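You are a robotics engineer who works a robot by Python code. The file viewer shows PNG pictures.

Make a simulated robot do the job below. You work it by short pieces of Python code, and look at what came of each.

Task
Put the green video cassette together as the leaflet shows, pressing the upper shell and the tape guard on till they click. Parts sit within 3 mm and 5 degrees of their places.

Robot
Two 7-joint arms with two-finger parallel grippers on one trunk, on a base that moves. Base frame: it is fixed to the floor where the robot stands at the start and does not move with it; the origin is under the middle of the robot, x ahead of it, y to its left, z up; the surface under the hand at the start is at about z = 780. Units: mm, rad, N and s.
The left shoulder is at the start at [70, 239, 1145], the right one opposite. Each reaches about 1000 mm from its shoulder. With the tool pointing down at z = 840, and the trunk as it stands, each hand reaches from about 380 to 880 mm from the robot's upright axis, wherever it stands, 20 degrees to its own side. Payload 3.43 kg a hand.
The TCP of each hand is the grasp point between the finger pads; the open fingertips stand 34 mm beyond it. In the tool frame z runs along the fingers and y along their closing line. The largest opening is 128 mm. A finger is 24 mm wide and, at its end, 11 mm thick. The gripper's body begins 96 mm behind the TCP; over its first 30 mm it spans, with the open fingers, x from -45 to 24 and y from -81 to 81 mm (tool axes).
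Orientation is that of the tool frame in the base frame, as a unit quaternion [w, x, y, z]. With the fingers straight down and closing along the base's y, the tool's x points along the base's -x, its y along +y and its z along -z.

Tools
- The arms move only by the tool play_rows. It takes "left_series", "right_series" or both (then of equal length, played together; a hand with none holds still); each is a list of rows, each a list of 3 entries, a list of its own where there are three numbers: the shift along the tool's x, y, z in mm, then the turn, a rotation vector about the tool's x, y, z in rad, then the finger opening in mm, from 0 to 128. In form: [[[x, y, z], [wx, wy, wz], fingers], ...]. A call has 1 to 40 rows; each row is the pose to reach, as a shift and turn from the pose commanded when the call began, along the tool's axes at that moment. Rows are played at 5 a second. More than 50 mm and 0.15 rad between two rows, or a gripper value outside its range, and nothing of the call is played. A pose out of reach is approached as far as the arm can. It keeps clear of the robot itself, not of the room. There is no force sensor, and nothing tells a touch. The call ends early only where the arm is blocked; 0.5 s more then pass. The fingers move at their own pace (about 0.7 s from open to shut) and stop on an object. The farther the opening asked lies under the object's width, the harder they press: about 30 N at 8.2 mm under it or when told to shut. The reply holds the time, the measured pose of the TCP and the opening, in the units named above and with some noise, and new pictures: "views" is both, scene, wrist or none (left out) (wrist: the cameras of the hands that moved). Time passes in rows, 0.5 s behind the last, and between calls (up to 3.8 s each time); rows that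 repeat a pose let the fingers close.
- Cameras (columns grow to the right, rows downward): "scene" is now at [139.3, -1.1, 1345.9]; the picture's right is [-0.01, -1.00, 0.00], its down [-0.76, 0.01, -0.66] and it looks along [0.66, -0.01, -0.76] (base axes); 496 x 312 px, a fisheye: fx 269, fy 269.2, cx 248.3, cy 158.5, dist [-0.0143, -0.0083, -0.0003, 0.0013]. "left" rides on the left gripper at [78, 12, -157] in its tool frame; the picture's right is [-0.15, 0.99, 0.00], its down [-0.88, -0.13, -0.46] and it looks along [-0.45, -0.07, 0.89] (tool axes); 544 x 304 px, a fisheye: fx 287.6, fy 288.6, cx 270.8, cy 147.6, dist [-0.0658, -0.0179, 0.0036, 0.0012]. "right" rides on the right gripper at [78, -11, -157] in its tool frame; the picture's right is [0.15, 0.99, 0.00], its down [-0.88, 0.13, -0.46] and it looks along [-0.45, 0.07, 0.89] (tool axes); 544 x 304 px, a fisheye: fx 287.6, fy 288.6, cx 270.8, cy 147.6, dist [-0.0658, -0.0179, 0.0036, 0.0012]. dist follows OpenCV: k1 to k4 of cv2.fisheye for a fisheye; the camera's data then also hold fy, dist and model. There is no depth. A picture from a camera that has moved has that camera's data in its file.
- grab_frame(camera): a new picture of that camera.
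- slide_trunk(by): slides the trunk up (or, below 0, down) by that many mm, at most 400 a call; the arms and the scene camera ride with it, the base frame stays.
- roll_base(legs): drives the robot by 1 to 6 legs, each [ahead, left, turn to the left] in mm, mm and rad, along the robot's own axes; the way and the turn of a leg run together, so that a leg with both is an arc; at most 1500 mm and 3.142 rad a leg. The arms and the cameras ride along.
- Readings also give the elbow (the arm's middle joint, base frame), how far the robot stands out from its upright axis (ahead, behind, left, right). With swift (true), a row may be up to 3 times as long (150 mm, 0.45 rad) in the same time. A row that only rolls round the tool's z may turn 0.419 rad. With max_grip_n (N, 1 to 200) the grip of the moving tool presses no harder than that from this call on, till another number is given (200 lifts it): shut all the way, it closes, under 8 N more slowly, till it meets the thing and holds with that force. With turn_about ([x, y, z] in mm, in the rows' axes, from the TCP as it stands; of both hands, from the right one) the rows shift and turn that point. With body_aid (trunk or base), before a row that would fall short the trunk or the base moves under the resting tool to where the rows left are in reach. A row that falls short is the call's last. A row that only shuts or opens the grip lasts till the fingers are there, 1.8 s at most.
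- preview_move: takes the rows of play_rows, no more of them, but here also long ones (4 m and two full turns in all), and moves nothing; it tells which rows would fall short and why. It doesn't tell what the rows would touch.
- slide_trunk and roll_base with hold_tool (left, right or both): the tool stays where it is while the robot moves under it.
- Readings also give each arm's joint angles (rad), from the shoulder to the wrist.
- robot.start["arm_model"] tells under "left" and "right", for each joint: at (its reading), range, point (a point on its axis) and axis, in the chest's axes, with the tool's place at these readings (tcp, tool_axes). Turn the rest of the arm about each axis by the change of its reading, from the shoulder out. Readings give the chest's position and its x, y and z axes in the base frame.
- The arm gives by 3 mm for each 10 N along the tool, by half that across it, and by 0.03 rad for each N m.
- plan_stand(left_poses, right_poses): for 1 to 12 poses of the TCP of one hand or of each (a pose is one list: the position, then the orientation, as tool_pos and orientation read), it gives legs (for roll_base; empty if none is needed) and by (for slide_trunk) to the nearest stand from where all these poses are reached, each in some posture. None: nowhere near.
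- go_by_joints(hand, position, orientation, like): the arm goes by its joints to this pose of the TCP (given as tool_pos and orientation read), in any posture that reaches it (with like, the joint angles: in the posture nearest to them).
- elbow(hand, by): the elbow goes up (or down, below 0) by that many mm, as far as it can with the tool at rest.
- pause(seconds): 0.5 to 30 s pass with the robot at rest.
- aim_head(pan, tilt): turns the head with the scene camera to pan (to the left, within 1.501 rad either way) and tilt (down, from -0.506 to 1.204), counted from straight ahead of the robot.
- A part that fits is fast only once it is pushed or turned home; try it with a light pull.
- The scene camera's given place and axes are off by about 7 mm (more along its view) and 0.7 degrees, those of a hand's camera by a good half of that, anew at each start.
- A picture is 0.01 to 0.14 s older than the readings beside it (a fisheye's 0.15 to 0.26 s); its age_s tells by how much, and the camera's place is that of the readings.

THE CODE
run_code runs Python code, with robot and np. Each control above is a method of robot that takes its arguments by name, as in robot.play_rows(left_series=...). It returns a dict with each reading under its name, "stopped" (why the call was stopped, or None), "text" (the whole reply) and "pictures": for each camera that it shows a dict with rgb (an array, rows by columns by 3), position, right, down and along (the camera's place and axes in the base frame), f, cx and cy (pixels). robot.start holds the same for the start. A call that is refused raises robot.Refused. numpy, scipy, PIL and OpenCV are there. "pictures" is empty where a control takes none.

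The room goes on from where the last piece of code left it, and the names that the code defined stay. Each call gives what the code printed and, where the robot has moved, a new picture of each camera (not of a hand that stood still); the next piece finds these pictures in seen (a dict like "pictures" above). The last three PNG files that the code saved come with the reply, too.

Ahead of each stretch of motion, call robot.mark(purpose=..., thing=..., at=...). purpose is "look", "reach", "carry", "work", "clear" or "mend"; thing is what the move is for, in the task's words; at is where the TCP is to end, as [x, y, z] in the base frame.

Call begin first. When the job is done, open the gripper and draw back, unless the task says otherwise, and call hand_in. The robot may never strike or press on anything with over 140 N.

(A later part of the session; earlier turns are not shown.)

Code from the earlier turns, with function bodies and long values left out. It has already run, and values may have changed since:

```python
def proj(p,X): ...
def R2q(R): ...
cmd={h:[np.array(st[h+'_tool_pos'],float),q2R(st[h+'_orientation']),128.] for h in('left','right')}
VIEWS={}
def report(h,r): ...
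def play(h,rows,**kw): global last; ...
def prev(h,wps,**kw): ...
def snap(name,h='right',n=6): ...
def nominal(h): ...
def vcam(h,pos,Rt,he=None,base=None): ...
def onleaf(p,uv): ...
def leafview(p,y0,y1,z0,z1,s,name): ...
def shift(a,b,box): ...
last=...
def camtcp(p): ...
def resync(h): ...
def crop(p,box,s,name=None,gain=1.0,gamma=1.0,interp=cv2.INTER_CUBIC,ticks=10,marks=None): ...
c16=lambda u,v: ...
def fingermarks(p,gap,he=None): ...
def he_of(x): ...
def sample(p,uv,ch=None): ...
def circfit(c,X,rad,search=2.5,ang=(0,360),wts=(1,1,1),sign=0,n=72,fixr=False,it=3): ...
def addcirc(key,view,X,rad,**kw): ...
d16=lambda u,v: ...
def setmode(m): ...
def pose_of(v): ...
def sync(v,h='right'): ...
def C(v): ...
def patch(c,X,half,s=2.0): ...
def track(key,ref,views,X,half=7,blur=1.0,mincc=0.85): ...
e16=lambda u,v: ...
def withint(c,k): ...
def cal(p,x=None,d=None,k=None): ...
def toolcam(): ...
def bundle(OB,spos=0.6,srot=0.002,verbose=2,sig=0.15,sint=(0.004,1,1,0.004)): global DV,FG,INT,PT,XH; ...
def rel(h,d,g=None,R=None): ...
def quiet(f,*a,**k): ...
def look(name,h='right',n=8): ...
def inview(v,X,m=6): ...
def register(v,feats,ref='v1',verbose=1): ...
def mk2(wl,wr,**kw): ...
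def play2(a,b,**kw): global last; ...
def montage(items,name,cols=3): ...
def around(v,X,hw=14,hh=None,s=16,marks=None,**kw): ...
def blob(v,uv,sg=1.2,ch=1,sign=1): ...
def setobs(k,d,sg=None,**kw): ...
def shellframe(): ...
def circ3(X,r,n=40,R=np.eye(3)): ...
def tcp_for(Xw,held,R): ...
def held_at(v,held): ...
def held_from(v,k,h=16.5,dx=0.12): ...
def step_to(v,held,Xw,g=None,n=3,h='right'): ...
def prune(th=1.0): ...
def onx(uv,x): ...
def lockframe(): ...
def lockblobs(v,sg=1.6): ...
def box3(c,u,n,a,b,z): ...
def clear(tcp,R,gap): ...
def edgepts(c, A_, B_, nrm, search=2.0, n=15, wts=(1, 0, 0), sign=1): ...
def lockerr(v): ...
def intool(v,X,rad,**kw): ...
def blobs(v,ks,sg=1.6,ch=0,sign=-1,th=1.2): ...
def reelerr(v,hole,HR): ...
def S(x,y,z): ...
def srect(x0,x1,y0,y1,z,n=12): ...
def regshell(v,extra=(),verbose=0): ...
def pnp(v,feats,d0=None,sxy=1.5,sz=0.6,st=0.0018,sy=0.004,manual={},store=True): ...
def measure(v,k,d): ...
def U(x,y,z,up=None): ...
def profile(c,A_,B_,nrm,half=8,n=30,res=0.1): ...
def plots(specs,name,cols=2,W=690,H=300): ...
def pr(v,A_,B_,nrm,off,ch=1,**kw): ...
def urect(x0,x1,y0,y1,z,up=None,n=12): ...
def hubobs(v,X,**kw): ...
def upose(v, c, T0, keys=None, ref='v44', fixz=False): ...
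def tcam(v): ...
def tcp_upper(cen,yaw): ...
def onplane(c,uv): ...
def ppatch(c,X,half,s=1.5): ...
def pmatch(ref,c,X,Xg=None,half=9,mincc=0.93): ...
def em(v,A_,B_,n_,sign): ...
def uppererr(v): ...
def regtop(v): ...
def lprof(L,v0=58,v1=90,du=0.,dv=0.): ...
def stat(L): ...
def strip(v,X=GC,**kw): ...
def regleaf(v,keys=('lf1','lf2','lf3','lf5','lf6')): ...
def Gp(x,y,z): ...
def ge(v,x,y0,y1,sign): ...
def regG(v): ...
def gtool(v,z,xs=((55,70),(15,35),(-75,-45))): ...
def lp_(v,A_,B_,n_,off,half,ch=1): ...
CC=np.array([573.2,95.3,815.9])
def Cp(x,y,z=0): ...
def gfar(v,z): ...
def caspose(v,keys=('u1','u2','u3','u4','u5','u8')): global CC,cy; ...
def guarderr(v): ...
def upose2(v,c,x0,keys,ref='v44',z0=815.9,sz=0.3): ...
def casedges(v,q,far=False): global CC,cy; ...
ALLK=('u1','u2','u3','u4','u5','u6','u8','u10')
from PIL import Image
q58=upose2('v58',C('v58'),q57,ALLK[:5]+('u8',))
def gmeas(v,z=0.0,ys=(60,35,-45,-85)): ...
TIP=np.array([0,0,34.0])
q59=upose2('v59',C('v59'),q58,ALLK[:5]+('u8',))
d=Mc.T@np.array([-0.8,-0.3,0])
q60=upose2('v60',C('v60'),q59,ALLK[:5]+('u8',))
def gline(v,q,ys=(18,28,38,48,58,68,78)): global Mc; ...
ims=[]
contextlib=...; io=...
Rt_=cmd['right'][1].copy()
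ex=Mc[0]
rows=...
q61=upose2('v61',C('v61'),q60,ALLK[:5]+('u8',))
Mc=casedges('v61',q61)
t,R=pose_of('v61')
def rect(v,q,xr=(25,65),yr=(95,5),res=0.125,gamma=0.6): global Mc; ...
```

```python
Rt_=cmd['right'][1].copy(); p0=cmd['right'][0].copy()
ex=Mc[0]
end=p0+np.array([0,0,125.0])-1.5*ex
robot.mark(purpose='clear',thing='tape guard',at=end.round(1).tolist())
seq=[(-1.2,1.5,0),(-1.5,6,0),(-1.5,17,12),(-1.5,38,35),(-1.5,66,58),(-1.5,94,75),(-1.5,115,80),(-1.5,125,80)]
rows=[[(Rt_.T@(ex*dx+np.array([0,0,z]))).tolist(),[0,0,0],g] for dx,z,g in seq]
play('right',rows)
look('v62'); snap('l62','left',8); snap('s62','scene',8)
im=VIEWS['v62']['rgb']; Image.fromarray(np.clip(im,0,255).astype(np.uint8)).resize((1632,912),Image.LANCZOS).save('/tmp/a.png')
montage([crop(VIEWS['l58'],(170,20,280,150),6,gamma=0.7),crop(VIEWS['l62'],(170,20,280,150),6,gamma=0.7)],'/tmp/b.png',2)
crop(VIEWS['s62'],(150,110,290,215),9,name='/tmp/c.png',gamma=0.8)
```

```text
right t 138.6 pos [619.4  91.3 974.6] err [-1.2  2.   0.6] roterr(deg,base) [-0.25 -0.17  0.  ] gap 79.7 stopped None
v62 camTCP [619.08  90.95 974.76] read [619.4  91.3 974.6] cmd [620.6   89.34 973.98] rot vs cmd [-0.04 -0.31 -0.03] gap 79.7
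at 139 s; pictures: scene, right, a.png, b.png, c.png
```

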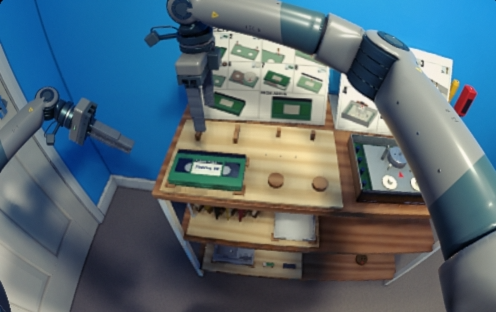

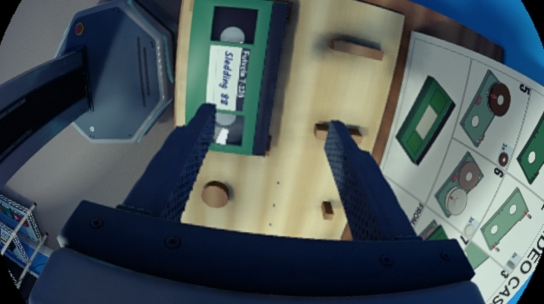

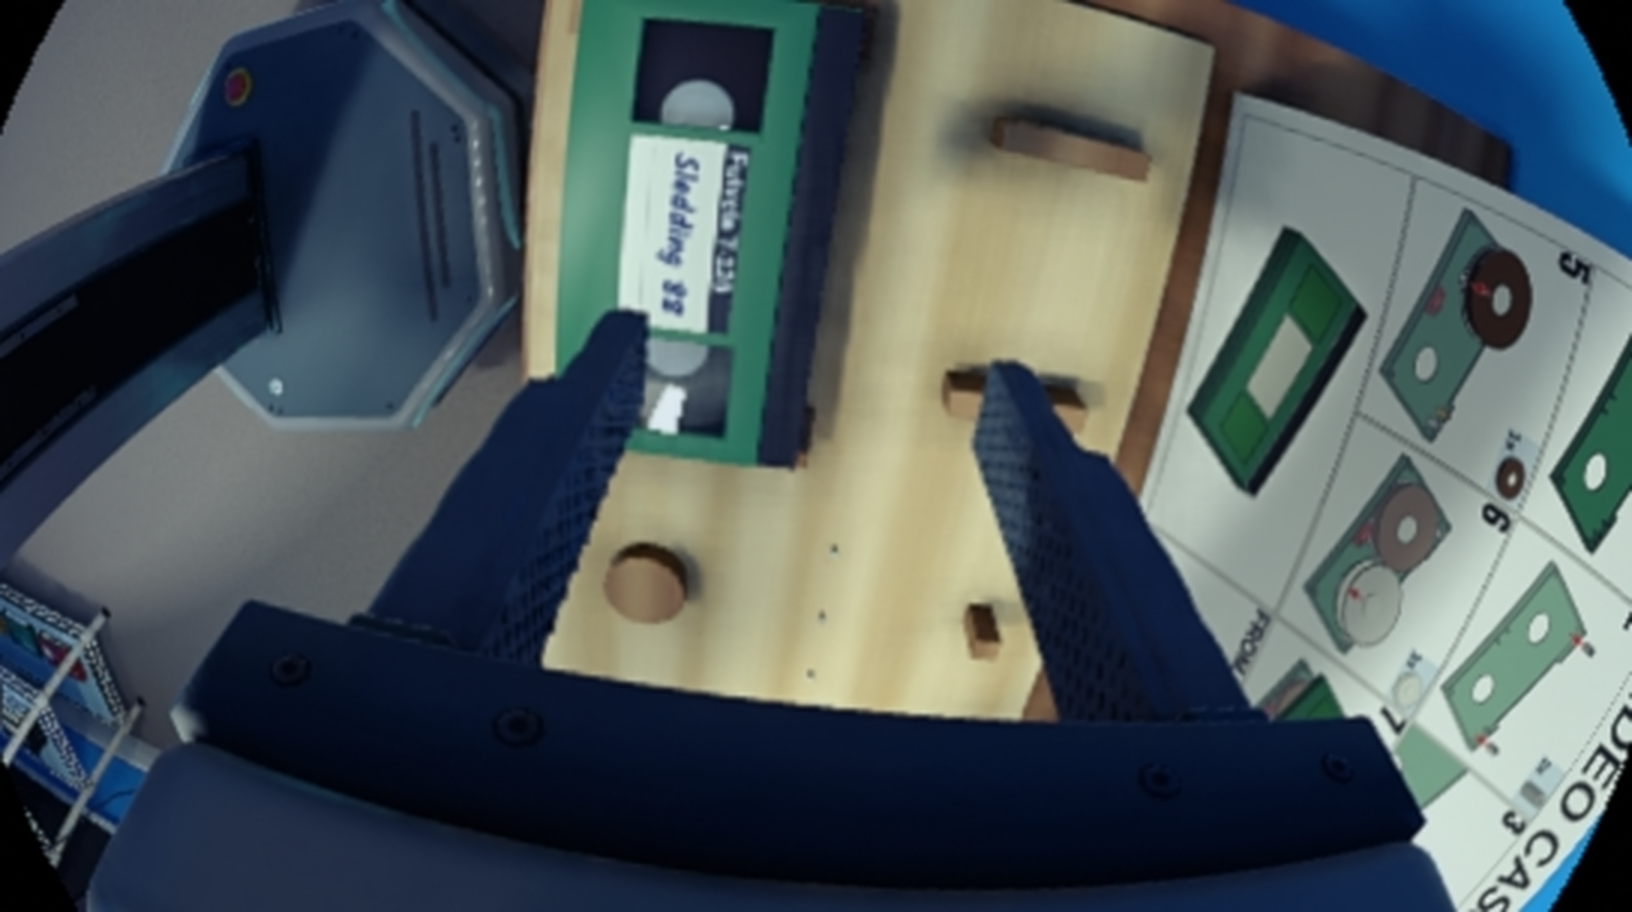

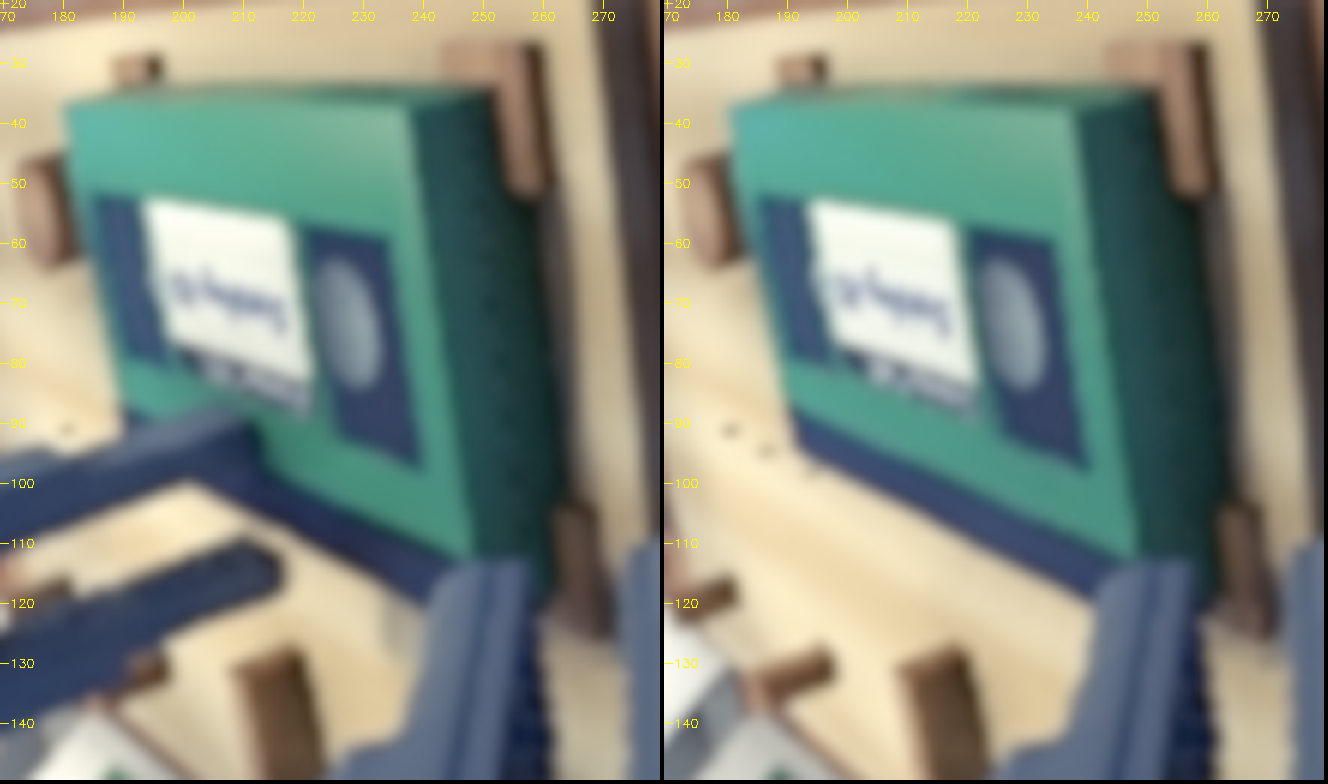

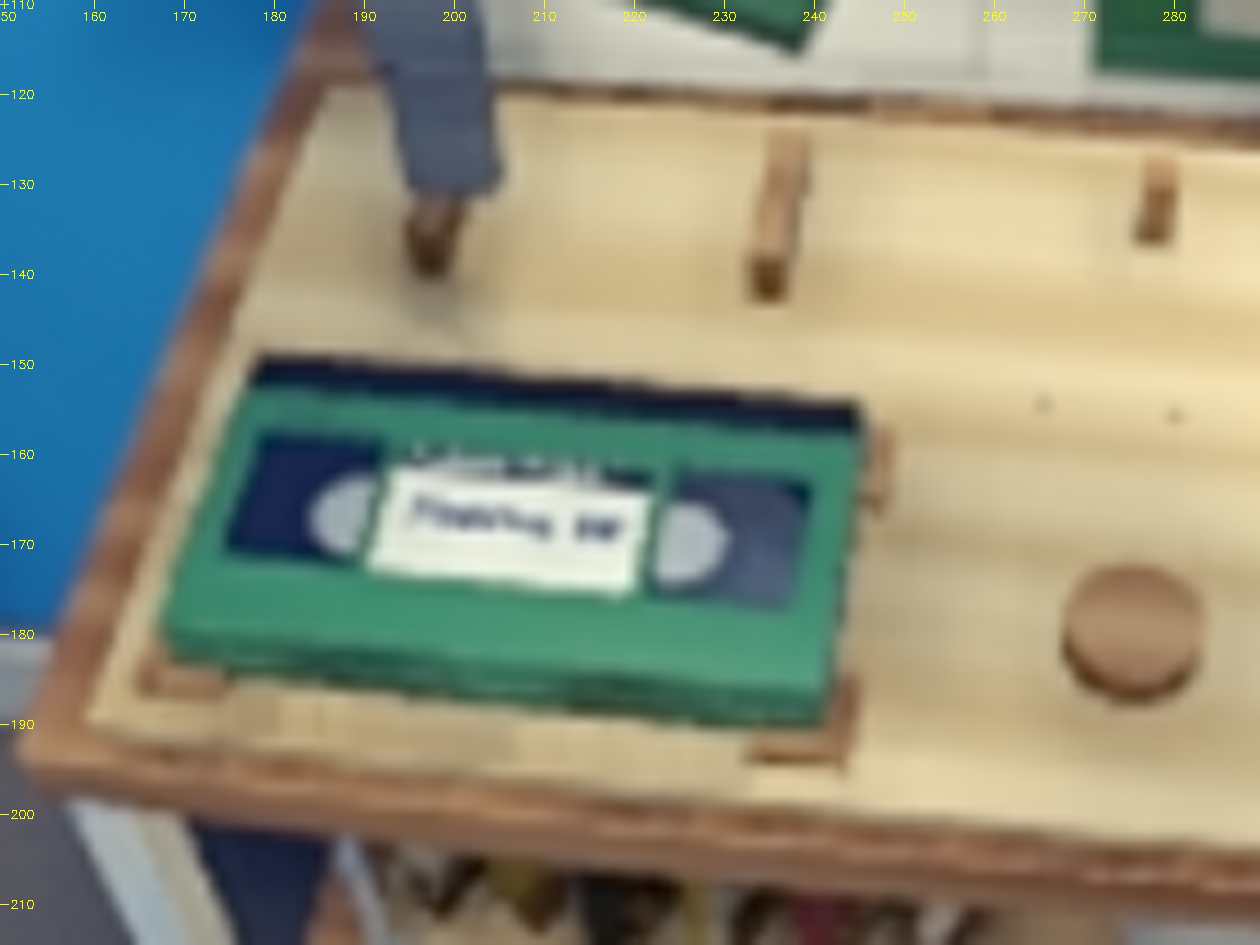

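```python
try: regleaf('v62')
except Exception as e: print('reg',e)
q62=upose2('v62',C('v62'),q61,ALLK[:5]+('u8',))
Mc=casedges('v62',q62)
gmeas('v62',0,(65,35,0,-45,-85))
c_=C('v62')
f=lambda A,B,n,w,s:round(float(np.median(edgepts(c_,A,B,n,search=4,n=7,wts=w,sign=s))),2)
print('guard right end',f(Cp(39,-93),Cp(49,-93),Mc[1],(1,0,0),-1)-93,'shell right end',f(Cp(15,-93),Cp(32,-93),Mc[1],(1,0,0),-1)-93)
print('guard left end',f(Cp(39,93),Cp(49,93),Mc[1],(1,0,0),1)+93,'shell left end',f(Cp(15,93),Cp(32,93),Mc[1],(1,0,0),1)+93)
Image.fromarray(rect('v62',q62,(-62,66),(104,-104),0.2,0.7)).save('/tmp/a.png')
print({k:v for k,v in last.items() if k in('left_tool_pos','left_finger_gap','right_tool_pos','right_finger_gap')}); print(cmd['left'])
```

```text
v62 pose [619.72  90.92 974.82] corr [ 0.48 -0.2   0.14] [-0.01 -0.05 -0.01] ['lf1', 'lf2', 'lf3', 'lf5', 'lf6']
v62 [573.17  95.33 815.91  -7.1 ] {'u1': 0.32, 'u2': 5.29, 'u3': 0.18, 'u4': 0.09, 'u5': 0.06, 'u8': 0.17}
v62 near [0.19, -0.06, -0.74, 0.59] right -1.49 
v62 z 0 far [52.87, 52.51, 51.95, 51.82, 54.85] near [35.63, 35.31, 34.96, 35.08, 34.96] right end -92.01
guard right end -92.08 shell right end -93.4
guard left end 92.02 shell left end 92.52
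{'left_tool_pos': [601.3, 321.5, 883.3], 'left_finger_gap': 10.0, 'right_tool_pos': [619.4, 91.3, 974.6], 'right_finger_gap': 79.7}
[array([602., 322., 882.]), array([[-0.9976,  0.042 , -0.0557],
       [ 0.0698,  0.6003, -0.7967],
       [ 0.    , -0.7986, -0.6018]]), 10.000000000000005]
at 139 s; pictures: a.png
```

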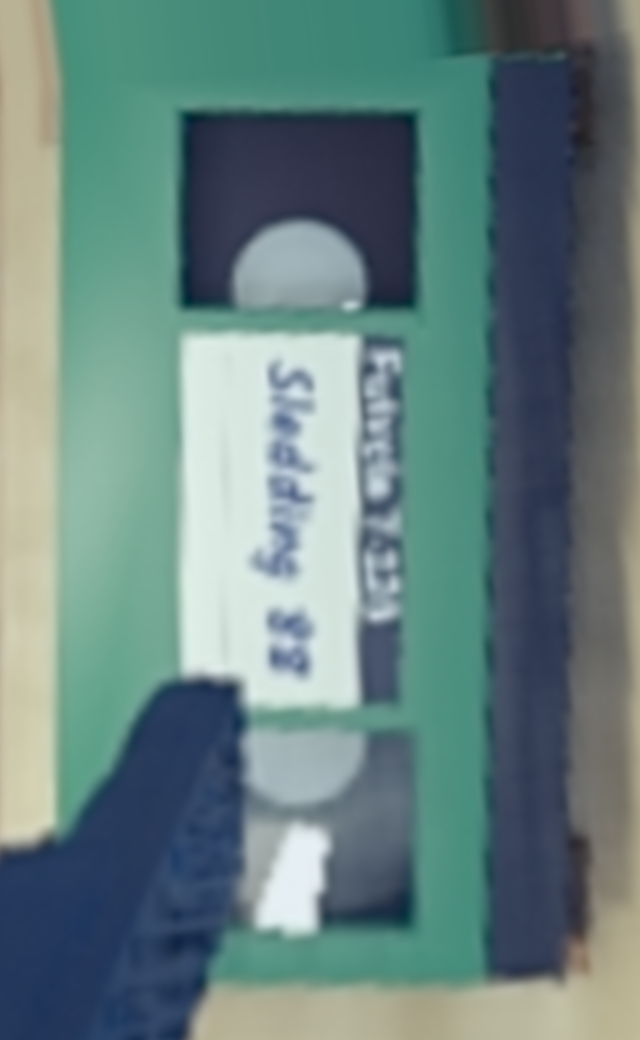

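Request:
hand_in()

```text
Handed in.
```

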